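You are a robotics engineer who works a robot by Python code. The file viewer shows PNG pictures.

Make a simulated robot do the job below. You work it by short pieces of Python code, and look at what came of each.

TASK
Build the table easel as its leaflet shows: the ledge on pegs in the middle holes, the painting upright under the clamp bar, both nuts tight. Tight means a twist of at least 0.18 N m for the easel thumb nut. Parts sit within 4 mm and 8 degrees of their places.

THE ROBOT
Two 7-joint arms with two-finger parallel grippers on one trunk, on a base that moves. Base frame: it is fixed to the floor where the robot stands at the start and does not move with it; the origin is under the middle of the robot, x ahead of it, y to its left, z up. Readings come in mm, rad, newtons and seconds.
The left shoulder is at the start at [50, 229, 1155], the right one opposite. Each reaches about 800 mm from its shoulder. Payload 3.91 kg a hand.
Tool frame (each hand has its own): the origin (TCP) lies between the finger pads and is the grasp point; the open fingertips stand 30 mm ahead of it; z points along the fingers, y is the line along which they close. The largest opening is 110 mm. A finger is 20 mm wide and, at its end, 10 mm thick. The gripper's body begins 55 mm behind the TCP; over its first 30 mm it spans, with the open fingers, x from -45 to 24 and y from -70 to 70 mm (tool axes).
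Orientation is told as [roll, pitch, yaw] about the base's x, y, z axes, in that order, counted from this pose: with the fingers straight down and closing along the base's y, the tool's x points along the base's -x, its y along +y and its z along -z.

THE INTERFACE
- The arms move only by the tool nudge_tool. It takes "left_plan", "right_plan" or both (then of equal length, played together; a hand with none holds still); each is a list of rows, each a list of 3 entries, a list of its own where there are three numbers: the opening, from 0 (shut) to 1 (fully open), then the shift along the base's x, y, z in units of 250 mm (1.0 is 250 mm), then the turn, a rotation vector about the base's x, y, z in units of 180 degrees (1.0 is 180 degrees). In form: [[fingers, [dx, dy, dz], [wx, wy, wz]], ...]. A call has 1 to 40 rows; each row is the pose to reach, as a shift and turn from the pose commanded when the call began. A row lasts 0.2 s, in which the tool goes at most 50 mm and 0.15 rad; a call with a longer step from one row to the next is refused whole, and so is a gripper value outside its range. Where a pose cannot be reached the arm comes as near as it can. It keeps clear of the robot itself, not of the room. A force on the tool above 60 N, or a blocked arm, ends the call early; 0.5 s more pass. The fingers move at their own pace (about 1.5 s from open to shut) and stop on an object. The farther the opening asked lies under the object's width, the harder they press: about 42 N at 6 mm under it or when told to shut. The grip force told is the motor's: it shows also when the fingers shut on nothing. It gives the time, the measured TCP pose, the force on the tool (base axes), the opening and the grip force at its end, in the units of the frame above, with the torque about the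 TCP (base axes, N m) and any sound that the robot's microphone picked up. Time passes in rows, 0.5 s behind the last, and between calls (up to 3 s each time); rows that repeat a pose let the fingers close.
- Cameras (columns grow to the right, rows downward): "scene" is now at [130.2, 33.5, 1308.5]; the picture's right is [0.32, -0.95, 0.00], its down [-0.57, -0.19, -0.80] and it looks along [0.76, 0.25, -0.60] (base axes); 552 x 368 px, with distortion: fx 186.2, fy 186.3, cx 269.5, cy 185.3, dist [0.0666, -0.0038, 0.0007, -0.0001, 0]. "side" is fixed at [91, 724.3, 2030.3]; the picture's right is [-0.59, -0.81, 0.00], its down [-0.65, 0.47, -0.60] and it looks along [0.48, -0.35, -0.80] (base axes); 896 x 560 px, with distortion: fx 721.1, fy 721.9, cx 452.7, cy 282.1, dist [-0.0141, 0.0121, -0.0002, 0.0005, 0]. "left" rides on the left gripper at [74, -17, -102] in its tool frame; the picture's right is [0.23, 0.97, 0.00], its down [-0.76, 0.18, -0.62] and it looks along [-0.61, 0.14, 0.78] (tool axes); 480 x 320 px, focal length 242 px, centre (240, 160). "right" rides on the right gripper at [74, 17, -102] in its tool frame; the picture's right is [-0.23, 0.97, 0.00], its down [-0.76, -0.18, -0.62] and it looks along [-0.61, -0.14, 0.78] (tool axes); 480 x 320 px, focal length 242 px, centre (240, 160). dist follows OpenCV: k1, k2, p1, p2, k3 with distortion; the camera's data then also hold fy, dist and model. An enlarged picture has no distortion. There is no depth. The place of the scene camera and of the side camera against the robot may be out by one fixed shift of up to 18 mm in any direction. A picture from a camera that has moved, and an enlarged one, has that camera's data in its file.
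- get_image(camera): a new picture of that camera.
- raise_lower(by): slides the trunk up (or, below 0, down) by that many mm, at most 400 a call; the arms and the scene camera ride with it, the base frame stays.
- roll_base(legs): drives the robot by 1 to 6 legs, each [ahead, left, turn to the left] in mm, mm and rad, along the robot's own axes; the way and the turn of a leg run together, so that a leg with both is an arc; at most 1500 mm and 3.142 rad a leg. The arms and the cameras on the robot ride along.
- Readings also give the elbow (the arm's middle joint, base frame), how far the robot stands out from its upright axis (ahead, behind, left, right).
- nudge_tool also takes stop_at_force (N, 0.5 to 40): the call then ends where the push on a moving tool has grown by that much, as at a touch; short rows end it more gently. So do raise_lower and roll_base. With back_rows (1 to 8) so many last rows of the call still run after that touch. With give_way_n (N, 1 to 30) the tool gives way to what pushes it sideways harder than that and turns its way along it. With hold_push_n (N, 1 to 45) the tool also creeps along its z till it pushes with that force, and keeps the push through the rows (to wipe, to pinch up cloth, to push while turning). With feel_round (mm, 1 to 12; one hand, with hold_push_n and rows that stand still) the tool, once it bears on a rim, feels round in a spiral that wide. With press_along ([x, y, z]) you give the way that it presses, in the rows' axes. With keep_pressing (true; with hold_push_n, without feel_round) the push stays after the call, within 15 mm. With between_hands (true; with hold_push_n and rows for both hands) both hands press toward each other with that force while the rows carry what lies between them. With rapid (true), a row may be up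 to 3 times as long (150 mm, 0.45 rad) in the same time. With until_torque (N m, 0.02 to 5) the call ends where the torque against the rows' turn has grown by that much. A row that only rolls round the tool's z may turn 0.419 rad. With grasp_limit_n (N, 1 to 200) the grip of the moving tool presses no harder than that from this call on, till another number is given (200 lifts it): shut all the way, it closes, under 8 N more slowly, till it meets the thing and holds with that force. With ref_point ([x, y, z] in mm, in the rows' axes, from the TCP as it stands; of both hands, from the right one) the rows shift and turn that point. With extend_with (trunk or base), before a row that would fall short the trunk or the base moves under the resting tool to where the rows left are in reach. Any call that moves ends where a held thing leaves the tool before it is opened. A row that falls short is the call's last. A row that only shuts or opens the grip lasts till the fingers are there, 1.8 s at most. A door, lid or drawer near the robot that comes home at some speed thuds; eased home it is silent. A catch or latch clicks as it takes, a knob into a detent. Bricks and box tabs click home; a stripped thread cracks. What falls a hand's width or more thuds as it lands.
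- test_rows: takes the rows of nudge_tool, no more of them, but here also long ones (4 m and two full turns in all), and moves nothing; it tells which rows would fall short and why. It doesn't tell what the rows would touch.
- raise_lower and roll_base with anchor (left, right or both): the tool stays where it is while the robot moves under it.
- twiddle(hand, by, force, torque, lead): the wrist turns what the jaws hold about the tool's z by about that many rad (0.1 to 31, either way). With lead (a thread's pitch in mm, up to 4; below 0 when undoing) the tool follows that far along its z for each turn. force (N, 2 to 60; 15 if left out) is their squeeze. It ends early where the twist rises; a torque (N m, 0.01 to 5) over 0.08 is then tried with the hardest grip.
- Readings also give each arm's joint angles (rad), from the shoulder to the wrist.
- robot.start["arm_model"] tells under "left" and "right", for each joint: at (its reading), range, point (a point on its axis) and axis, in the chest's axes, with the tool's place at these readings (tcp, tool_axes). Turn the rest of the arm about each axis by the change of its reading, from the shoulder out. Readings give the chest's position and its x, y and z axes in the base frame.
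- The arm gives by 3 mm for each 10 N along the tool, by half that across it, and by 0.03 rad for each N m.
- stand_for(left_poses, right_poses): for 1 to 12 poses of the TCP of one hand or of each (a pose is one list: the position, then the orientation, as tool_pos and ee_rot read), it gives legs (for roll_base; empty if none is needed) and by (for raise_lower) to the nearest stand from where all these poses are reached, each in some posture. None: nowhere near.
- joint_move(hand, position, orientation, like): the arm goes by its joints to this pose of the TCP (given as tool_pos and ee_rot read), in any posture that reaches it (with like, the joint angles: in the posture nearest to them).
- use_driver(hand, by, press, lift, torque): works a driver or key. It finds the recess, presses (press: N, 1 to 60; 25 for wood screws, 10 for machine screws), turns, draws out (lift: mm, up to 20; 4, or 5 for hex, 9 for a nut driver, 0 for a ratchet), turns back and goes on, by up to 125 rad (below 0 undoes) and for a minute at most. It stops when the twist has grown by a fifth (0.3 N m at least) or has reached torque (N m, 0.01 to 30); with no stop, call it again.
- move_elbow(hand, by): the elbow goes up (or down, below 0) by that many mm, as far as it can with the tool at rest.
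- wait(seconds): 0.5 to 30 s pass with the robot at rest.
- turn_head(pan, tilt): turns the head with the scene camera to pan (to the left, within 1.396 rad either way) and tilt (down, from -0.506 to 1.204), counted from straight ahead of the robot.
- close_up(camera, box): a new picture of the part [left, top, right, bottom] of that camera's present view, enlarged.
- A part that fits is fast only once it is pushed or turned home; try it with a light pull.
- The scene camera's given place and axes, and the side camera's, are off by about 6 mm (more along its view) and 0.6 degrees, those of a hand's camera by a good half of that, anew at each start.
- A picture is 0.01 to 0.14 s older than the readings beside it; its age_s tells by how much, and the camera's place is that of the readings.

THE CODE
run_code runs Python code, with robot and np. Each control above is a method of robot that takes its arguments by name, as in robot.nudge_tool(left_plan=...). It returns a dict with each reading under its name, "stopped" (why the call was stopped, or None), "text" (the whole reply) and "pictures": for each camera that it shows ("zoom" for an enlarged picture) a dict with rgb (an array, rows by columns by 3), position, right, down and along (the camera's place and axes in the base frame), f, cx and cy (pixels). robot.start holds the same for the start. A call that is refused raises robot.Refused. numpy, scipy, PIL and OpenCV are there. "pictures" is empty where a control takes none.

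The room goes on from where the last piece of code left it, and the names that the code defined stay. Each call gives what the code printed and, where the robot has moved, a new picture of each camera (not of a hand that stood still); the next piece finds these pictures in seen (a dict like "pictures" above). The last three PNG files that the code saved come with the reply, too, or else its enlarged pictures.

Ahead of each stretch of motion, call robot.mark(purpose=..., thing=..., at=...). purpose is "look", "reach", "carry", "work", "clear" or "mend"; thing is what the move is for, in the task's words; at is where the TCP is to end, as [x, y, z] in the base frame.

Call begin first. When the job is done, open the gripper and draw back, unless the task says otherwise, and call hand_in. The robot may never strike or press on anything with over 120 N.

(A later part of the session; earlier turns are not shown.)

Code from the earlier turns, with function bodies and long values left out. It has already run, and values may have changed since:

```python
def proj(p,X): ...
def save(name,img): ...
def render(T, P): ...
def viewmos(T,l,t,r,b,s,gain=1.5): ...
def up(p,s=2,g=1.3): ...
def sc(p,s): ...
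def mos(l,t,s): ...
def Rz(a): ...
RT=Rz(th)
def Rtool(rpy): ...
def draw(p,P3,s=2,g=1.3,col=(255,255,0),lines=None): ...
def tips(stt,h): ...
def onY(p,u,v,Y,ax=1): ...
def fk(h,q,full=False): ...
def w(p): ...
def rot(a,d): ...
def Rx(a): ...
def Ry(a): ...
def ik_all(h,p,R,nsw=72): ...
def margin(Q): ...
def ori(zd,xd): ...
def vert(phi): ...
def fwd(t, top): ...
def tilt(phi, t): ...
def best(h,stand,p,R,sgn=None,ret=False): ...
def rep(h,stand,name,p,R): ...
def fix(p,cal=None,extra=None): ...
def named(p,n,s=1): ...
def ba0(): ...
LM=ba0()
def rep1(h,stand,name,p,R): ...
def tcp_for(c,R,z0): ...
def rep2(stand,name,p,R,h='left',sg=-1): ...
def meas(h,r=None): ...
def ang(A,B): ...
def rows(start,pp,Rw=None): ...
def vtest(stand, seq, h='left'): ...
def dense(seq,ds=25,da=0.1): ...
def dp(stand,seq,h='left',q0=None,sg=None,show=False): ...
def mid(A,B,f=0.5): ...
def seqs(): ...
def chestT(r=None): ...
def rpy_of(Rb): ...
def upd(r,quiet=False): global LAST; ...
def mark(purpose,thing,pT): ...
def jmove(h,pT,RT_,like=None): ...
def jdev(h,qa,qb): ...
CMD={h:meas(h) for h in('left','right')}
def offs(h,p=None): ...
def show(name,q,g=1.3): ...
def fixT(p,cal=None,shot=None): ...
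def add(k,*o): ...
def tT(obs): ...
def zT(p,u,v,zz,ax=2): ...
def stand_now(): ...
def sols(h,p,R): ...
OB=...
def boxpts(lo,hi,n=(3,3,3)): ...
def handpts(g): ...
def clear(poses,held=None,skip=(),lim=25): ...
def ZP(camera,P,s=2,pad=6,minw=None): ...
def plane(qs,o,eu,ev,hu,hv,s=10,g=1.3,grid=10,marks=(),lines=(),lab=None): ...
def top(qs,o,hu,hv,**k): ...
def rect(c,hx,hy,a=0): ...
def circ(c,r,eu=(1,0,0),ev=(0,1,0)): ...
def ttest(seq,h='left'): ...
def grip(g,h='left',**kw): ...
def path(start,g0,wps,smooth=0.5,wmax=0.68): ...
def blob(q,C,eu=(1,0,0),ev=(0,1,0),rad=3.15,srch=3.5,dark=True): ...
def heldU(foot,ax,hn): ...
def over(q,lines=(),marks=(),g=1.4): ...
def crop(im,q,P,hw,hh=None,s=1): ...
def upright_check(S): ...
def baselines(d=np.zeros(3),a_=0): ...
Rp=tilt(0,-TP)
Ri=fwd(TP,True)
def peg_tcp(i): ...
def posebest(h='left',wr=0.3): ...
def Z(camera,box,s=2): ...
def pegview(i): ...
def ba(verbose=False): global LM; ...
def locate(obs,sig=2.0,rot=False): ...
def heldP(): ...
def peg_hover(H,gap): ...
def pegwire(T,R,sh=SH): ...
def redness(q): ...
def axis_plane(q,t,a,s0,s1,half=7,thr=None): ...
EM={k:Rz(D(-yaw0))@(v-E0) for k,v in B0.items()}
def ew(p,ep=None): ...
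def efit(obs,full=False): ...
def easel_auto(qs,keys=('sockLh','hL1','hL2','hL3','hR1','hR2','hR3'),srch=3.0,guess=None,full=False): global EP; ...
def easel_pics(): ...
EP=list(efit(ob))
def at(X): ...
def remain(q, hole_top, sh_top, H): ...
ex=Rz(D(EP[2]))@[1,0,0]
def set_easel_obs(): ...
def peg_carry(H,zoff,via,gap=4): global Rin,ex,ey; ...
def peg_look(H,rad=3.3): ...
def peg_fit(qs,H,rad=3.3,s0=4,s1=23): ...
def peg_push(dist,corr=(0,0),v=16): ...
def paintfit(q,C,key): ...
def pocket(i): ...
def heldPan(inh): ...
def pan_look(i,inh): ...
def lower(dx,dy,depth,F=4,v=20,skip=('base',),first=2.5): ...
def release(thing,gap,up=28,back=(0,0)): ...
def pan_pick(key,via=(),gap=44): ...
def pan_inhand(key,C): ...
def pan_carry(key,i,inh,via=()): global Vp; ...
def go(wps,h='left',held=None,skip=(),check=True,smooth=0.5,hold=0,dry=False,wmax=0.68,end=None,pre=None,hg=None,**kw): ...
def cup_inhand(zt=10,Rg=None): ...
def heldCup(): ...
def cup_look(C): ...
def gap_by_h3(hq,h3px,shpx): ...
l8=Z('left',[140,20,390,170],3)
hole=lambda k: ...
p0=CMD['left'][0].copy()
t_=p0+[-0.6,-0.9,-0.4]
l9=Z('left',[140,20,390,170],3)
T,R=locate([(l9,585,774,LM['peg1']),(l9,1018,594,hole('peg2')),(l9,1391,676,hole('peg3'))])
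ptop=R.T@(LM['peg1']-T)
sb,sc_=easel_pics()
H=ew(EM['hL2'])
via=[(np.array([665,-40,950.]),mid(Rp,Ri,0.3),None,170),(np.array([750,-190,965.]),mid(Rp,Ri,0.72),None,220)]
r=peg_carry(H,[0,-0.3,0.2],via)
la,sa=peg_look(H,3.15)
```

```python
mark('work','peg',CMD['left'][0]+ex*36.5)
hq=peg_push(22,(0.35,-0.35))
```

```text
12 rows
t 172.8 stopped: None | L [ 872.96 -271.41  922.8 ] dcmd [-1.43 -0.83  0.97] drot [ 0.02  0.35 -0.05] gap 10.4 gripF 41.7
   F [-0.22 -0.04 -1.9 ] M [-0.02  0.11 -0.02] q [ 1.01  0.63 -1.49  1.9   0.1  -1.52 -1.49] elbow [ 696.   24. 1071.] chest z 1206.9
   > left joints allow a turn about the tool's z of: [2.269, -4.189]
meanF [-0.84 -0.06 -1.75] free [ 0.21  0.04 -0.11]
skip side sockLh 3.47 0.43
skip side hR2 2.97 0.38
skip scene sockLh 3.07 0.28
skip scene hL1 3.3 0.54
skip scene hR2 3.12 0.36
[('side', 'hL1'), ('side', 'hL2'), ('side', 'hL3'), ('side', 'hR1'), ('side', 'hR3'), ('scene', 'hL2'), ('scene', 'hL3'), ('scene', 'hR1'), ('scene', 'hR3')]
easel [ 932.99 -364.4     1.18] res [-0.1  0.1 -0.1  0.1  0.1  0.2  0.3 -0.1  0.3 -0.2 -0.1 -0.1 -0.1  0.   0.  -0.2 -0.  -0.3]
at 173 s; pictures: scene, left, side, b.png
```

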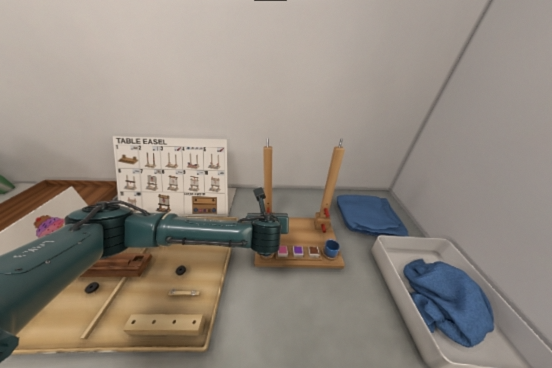

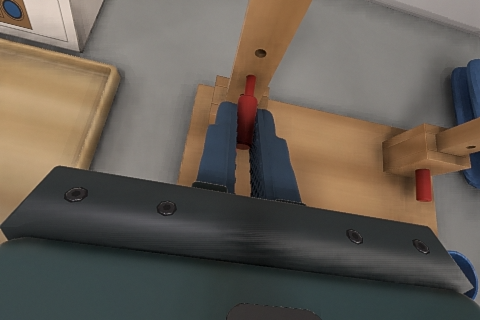

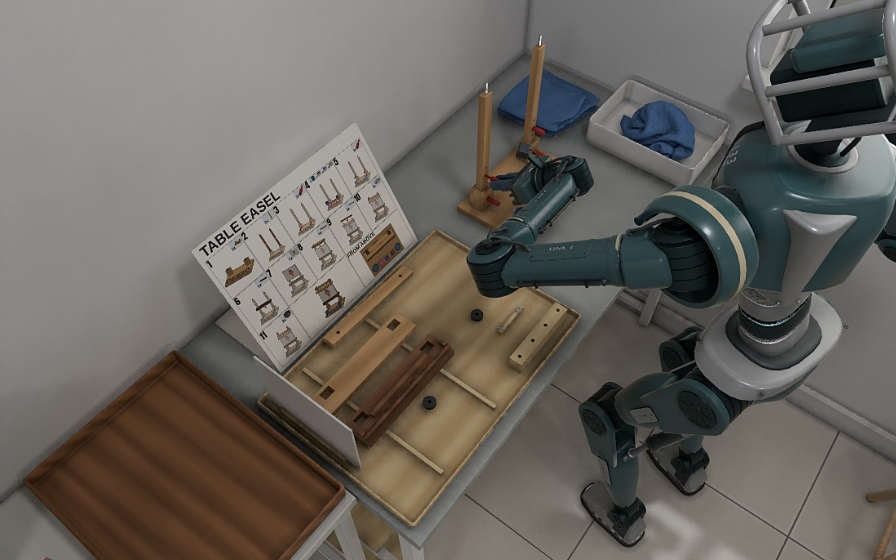

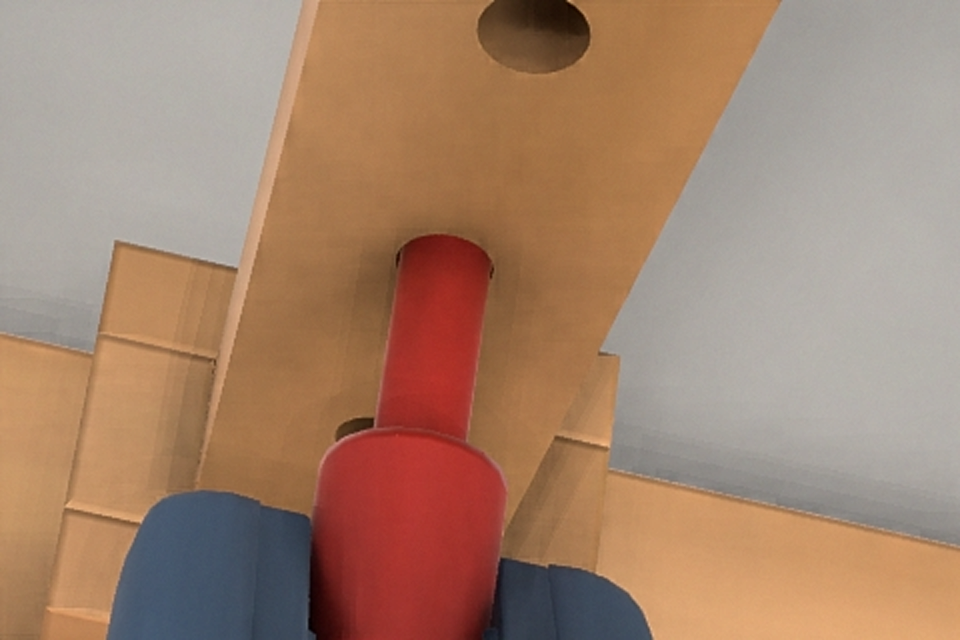

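```python
rem,chk=remain(hq,(446,234),(411,428),H);print(rem,chk)
hq=peg_push(rem+0.2,(0,-0.75))
```

```text
15.825871273023495 -0.1976350111277725
10 rows
t 174.9 stopped: None | L [ 889.63 -270.09  920.4 ] dcmd [-0.79  0.09 -0.68] drot [ 0.06  0.35 -0.12] gap 10.4 gripF 41.8
   F [-2.78 -0.22  0.8 ] M [0.02 0.03 0.02] q [ 1.02  0.63 -1.48  1.84  0.12 -1.47 -1.51] elbow [ 694.   23. 1072.] chest z 1206.9
   > left joints allow a turn about the tool's z of: [2.269, -4.189]
meanF [-2.25 -0.18 -0.56] free [ 0.21  0.04 -0.11]
skip side sockLh 3.5 0.29
skip side hL1 3.41 0.32
skip side hL2 3.09 0.31
skip side hR2 3.21 0.47
skip scene sockLh 3.21 0.28
skip scene hL1 3.53 0.45
skip scene hL2 3.35 0.27
skip scene hR2 3.16 0.35
[('side', 'hL3'), ('side', 'hR1'), ('side', 'hR3'), ('scene', 'hL3'), ('scene', 'hR1'), ('scene', 'hR3')]
easel [ 932.94 -364.07    1.18] res [ 0.4 -0.3  0.1  0.2  0.2  0.   0.1 -0.2 -0.2 -0.2 -0.3 -0.2]
at 175 s; pictures: scene, left, side, b.png
```

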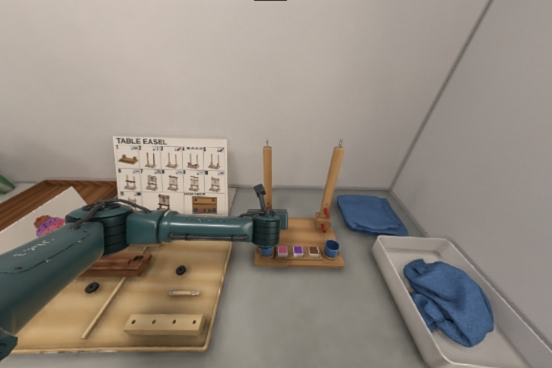

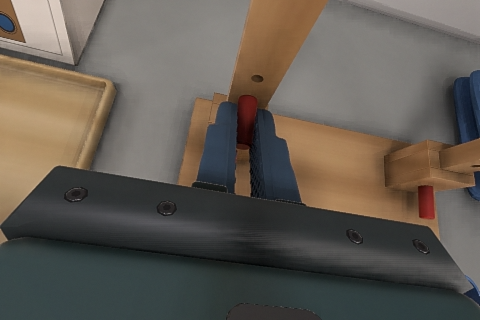

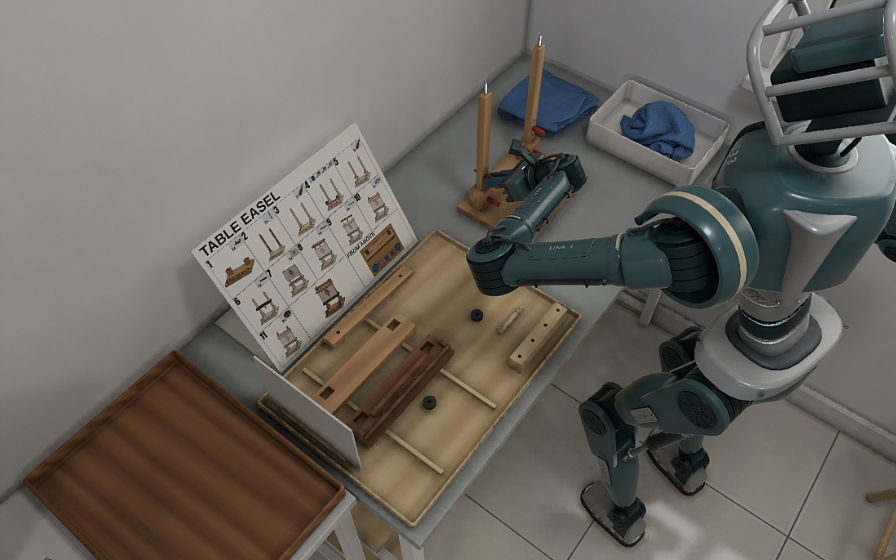

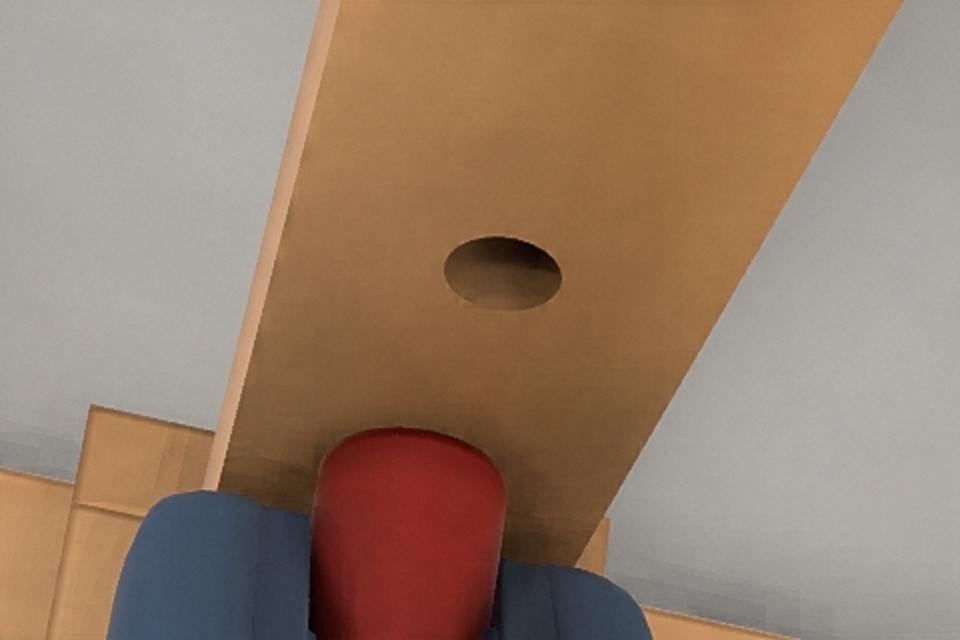

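```python
print(gap_by_h3(hq,(503,273),(411,428)))
a=Z('side',[230,230,380,340],2);show('a.png',a,1.2)
b=Z('scene',[110,165,235,220],3);show('b.png',b,1.1)
c=Z('side',[290,300,470,460],2);show('c.png',c,1.6)
```

```text
0.2971621408833016
at 175 s; pictures: a.png, b.png, c.png
```

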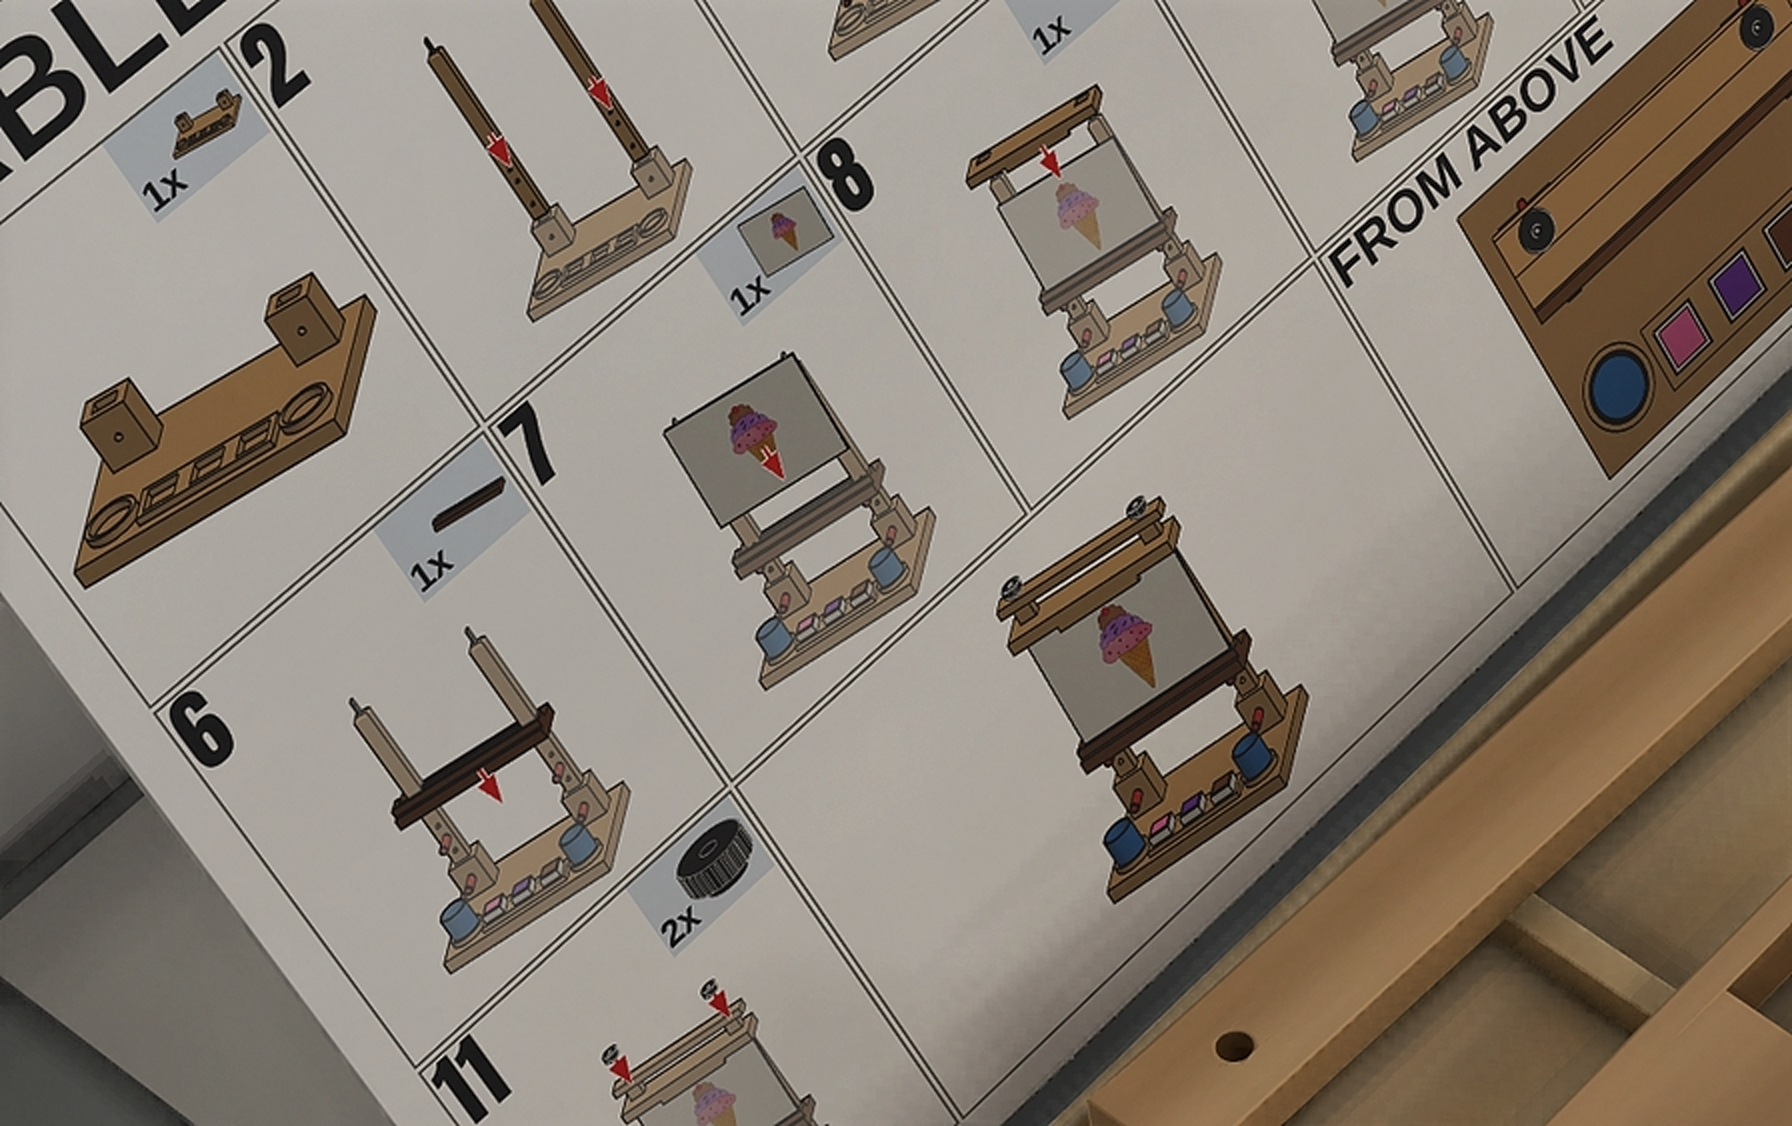

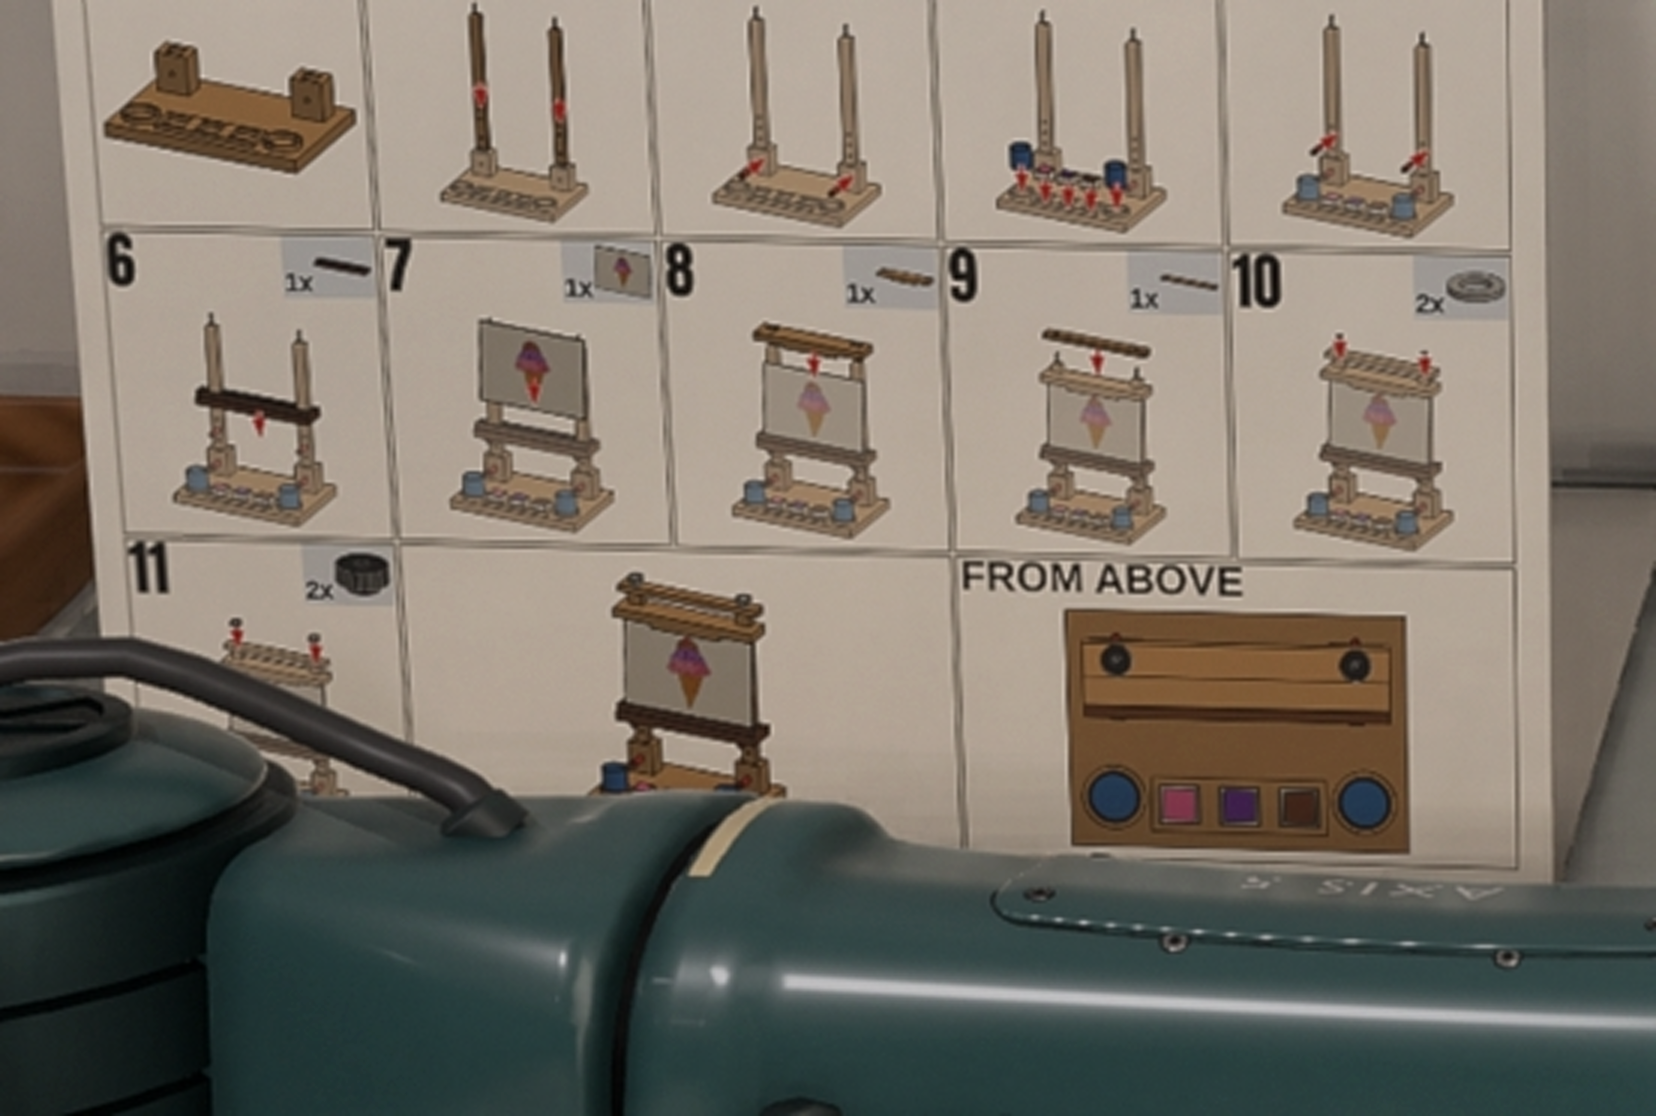

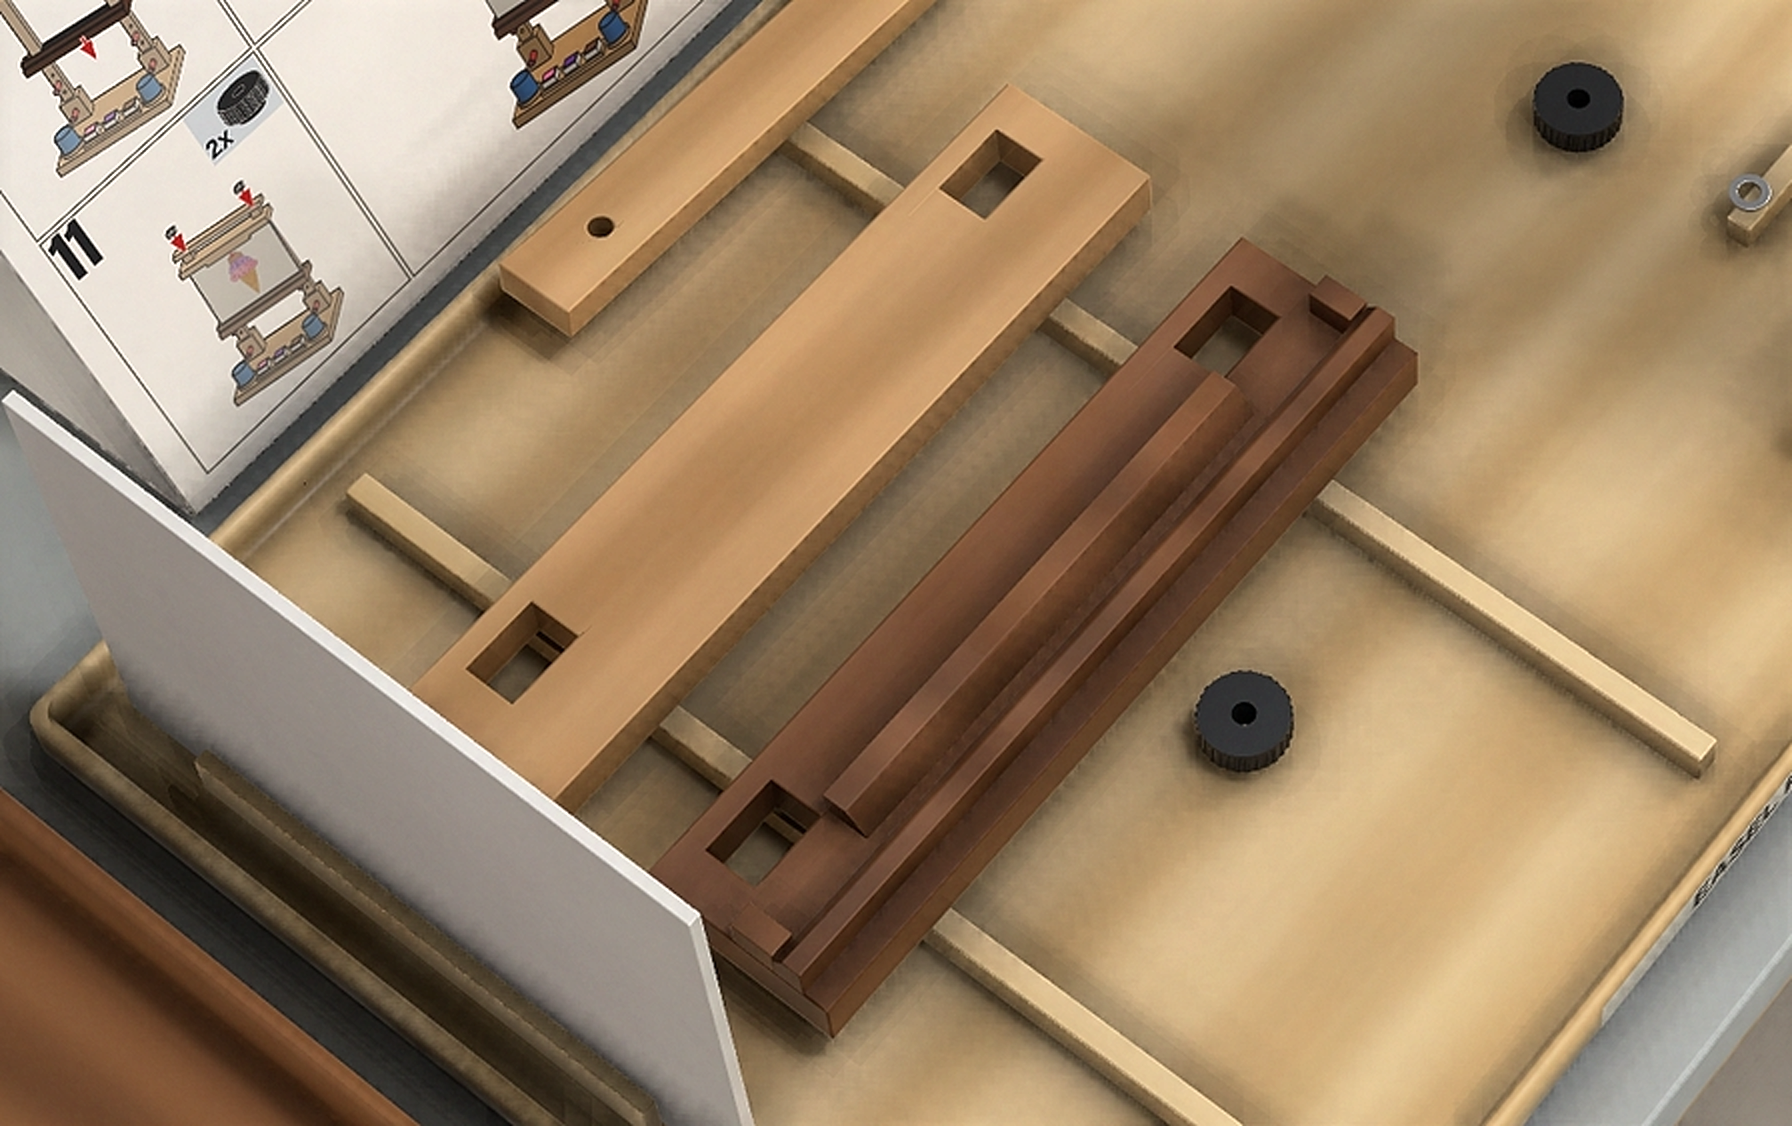

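```python
b=Z('scene',[40,220,175,290],3);show('b.png',b,1.6)
```

```text
at 175 s; pictures: b.png
```

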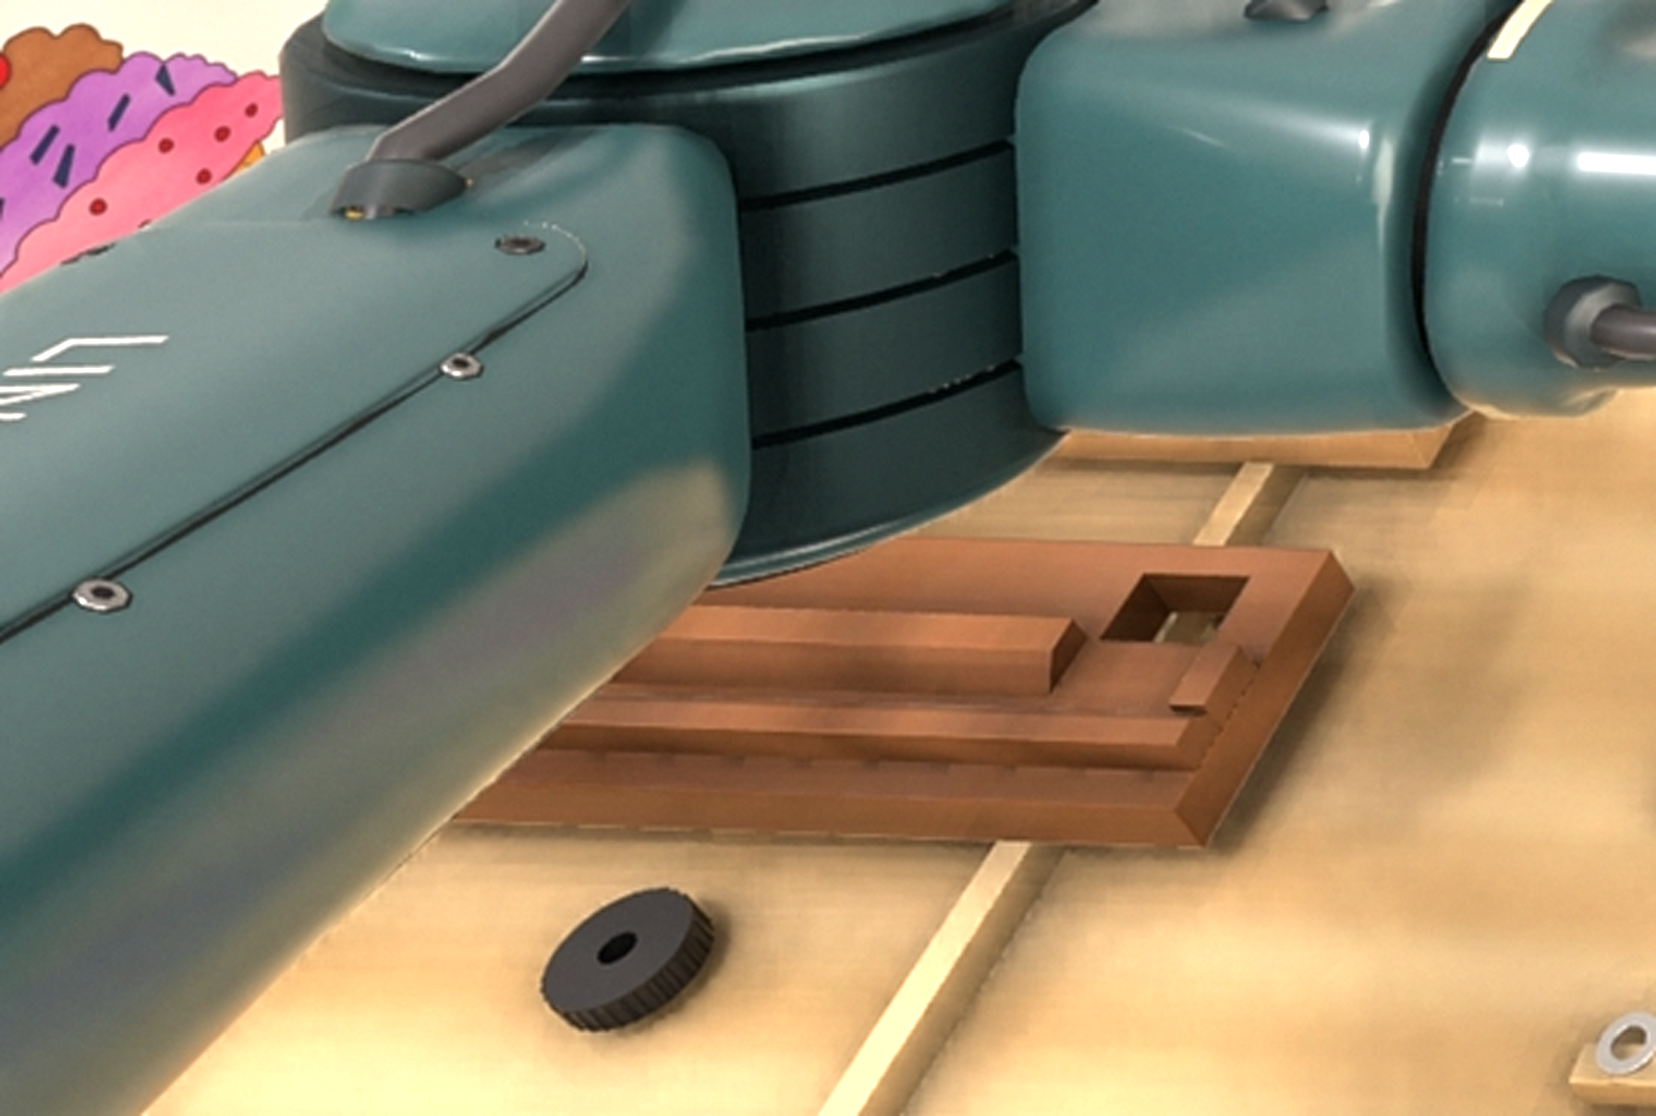

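```python
sL,dL=b,c
pairs={'BR':((1332,550),(1241,238)),'FRt':((1175,810),(1418,353)),'FRb':((1205,847),(1417,383)),
'hBR':((1250,577),(1232,287)),'hBL':((1143,574),(1175,349)),'hFR':((1208,643),(1280,319)),
'railF_top_front':((1177,745),(1394,319)),'railB_top_front':((1051,650),(1233,385)),'railB_top_back':((1072,619),(1212,371)),
'stop_front_in':((1170,706),(1349,320)),'stop_back_in':((1206,646),(1310,294))}
for k,(s_,d_) in pairs.items():
    X,e=tT([(sL,*s_),(dL,*d_)]);print(k,X,e)
print('---')
for k,uv in {'BR':(1241,238),'FR':(1418,353),'FL':(830,1009),'hR_BR':(1232,287),'hR_BL':(1175,349),'hR_FR':(1280,319),'hL_BR':(774,780),'hL_BL':(707,852),'hL_FL':(757,884)}.items(): print('ledge',k,zT(dL,*uv,830.5))
for k,uv in {'BR':(1009,84),'FR':(1150,178),'hR_BR':(997,130),'hR_BL':(940,188),'hR_FL':(984,218),'hR_FR':(1042,159),'hL_BR':(533,602),'hL_BL':(467,670),'hL_FL':(513,702),'hL_FR':(579,635),'Fmid':(553,797)}.items(): print('clamp',k,zT(dL,*uv,830.5))
```

```text
BR [798.46  82.9  831.96] [0. 0.]
FRt [736.44  82.41 832.34] [0.2 0.2]
FRb [736.67  82.61 816.68] [0.1 0.1]
hBR [790.23  97.21 832.72] [0.1 0.1]
hBL [790.16 122.18 832.44] [0.2 0.2]
hFR [773.46  97.15 832.85] [0.3 0.3]
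railF_top_front [744.7   82.76 842.6 ] [0. 0.]
railB_top_front [766.84 124.99 840.19] [0.3 0.3]
railB_top_back [774.22 125.02 840.18] [0.2 0.2]
stop_front_in [754.2   90.2  841.64] [0.3 0.3]
stop_back_in [767.83  90.31 841.98] [0.1 0.1]
---
ledge BR [799.11  82.19 830.5 ]
ledge FR [737.33  81.46 830.5 ]
ledge FL [736.63 324.39 830.5 ]
ledge hR_BR [791.    96.21 830.5 ]
ledge hR_BL [790.78 121.37 830.5 ]
ledge hR_FR [774.04  96.16 830.5 ]
ledge hL_BR [790.31 285.81 830.5 ]
ledge hL_BL [790.23 311.5  830.5 ]
ledge hL_FL [774.1  310.26 830.5 ]
clamp BR [883.84  82.33 830.5 ]
clamp FR [831.82  82.35 830.5 ]
clamp hR_BR [876.3  96.4 830.5]
clamp hR_BL [876.21 121.09 830.5 ]
clamp hR_FL [859.95 121.11 830.5 ]
clamp hR_FR [859.91  96.09 830.5 ]
clamp hL_BR [875.61 286.3  830.5 ]
clamp hL_BL [875.34 311.58 830.5 ]
clamp hL_FL [859.3  310.95 830.5 ]
clamp hL_FR [859.22 286.   830.5 ]
clamp Fmid [832.16 324.43 830.5 ]
at 175 s; pictures: none, as the robot has not moved
```

```python
a1=ZP('side',[[760,320,835]],2);a2=ZP('side',[[760,90,835]],2);a3=ZP('scene',[[760,100,835]],3)
save('a.png',np.hstack([crop(over(a1,[],g=2.2),a1,np.array([760,310,835.]),240,240,2),crop(over(a2,[],g=2.2),a2,np.array([760,100,835.]),240,240,2)]))
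save('b.png',crop(over(a3,[],g=1.3),a3,np.array([760,105,835.]),330,230,2))
a4=Z('side',[280,190,380,300],3);show('c.png',a4,1.2)
```

```text
at 175 s; pictures: a.png, b.png
```

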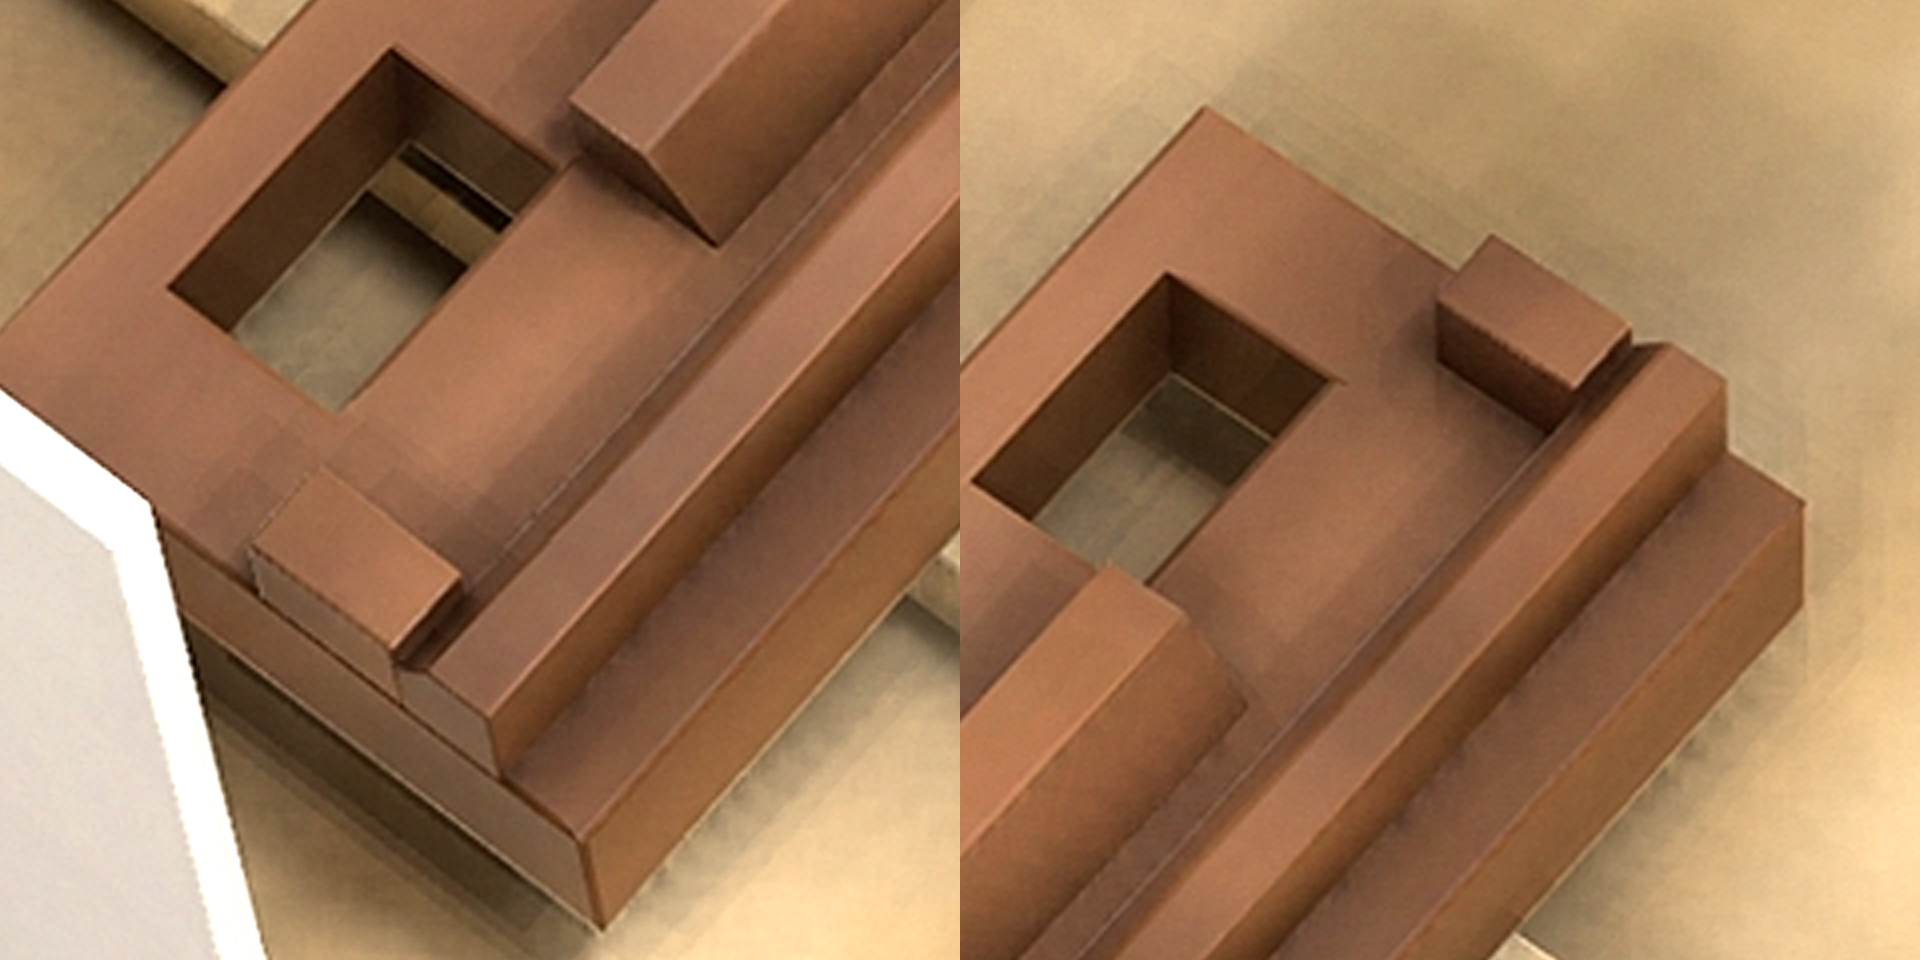

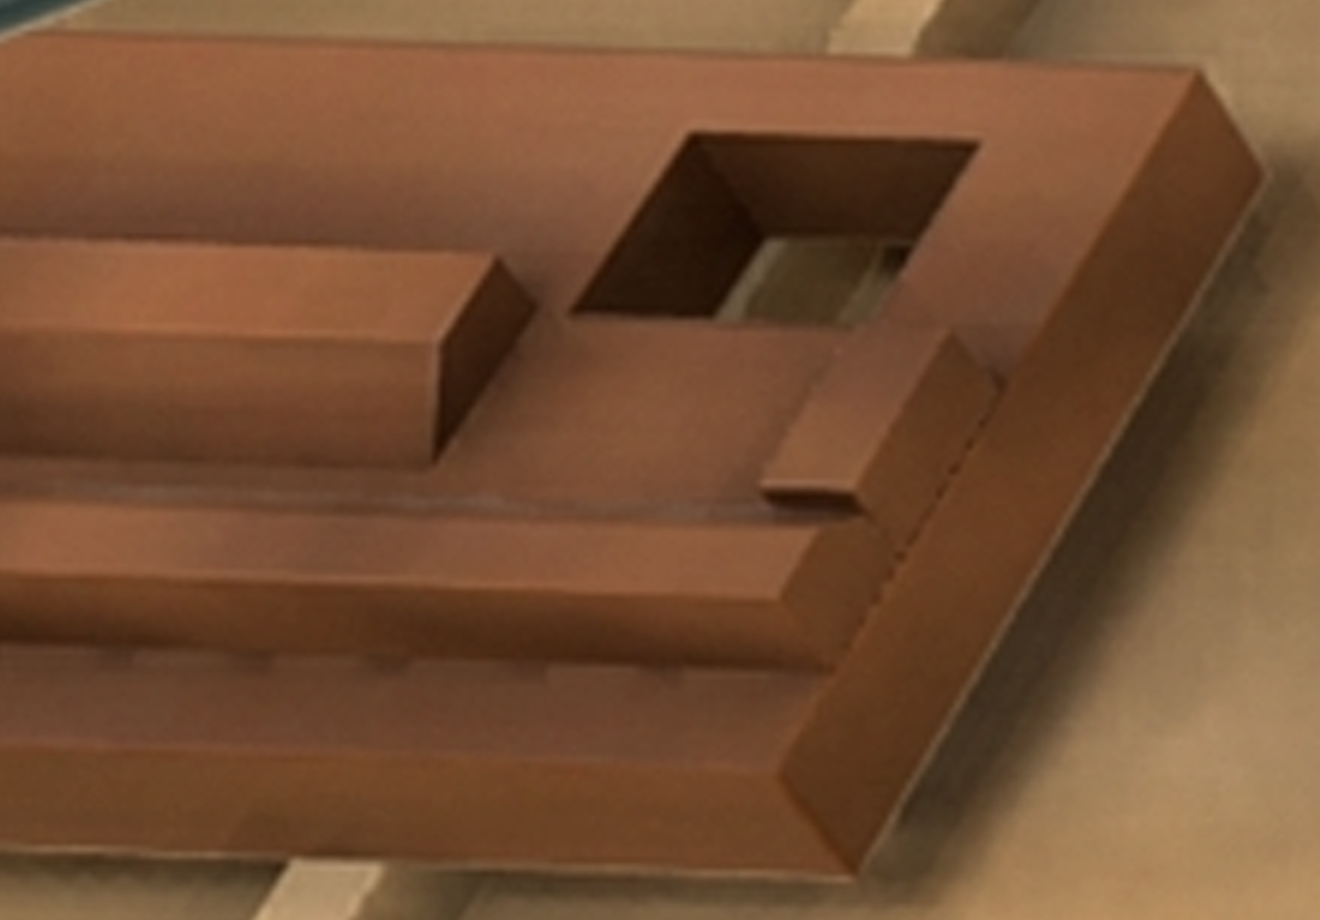

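```python
def uncrop(q,P,hw,hh,s,u,v):
    c=np.round(proj(fixT(q),np.array(P,float))[0]).astype(int);return c[0]-hw+(u+0.5)/s-0.5,c[1]-hh+(v+0.5)/s-0.5
A1=lambda u,v:uncrop(a1,[760,310,835],240,240,2,u,v);A2=lambda u,v:uncrop(a2,[760,100,835],240,240,2,u-960,v);A3=lambda u,v:uncrop(a3,[760,105,835],330,230,2,u,v)
print('back rail foot',zT(a1,*A1(717,247),832.4),zT(a2,*A2(1247,703),832.4),zT(a3,*A3(436,464),832.4))
Ye=zT(a1,*A1(584,838),832.4);print('FL',Ye)
for k,uv in {'railF foot front':(498,778),'railF top front':(487,718),'railF top back':(425,672),'railF chamfer end':(398,668),'railF foot back':(401,706),'stop top front':(390,654),'stop top back':(256,548),'bottom':(602,932)}.items(): print(k,zT(a1,*A1(*uv),Ye[1],1))
print('stop inner L',zT(a1,*A1(461,578),842),zT(a1,*A1(328,466),842),'R',zT(a2,*A2(1573,389),842),zT(a2,*A2(1438,297),842))
for uv in [(392,47),(168,291),(340,412),(560,168)]: print('hL',zT(a1,*A1(*uv),832.4))
for uv in [(1166,272),(973,481),(1333,378)]: print('hR',zT(a2,*A2(*uv),832.4))
show('c.png',Z('side',[265,225,340,275],2),1.2)
show('b.png',Z('scene',[160,180,185,200],3),1.1)
```

```text
back rail foot [759.61 284.15 832.4 ] [760.32 124.43 832.4 ] [760.43 124.89 832.4 ]
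FL [735.85 325.89 832.4 ]
railF foot front [744.48 325.89 831.15]
railF top front [744.21 325.89 842.  ]
railF top back [750.35 325.89 841.7 ]
railF chamfer end [753.48 325.89 838.2 ]
railF foot back [754.17 325.89 830.64]
stop top front [754.05 325.89 839.86]
stop top back [767.25 325.89 840.58]
bottom [736.09 325.89 815.28]
stop inner L [753.14 318.79 842.  ] [766.91 318.15 842.  ] R [754.19  90.17 842.  ] [768.07  90.02 842.  ]
hL [790.05 286.82 832.4 ]
hL [789.8  312.17 832.4 ]
hL [772.95 311.58 832.4 ]
hL [773.29 286.53 832.4 ]
hR [790.73  97.05 832.4 ]
hR [790.56 121.88 832.4 ]
hR [773.8  96.6 832.4]
at 175 s; pictures: c.png, b.png
```

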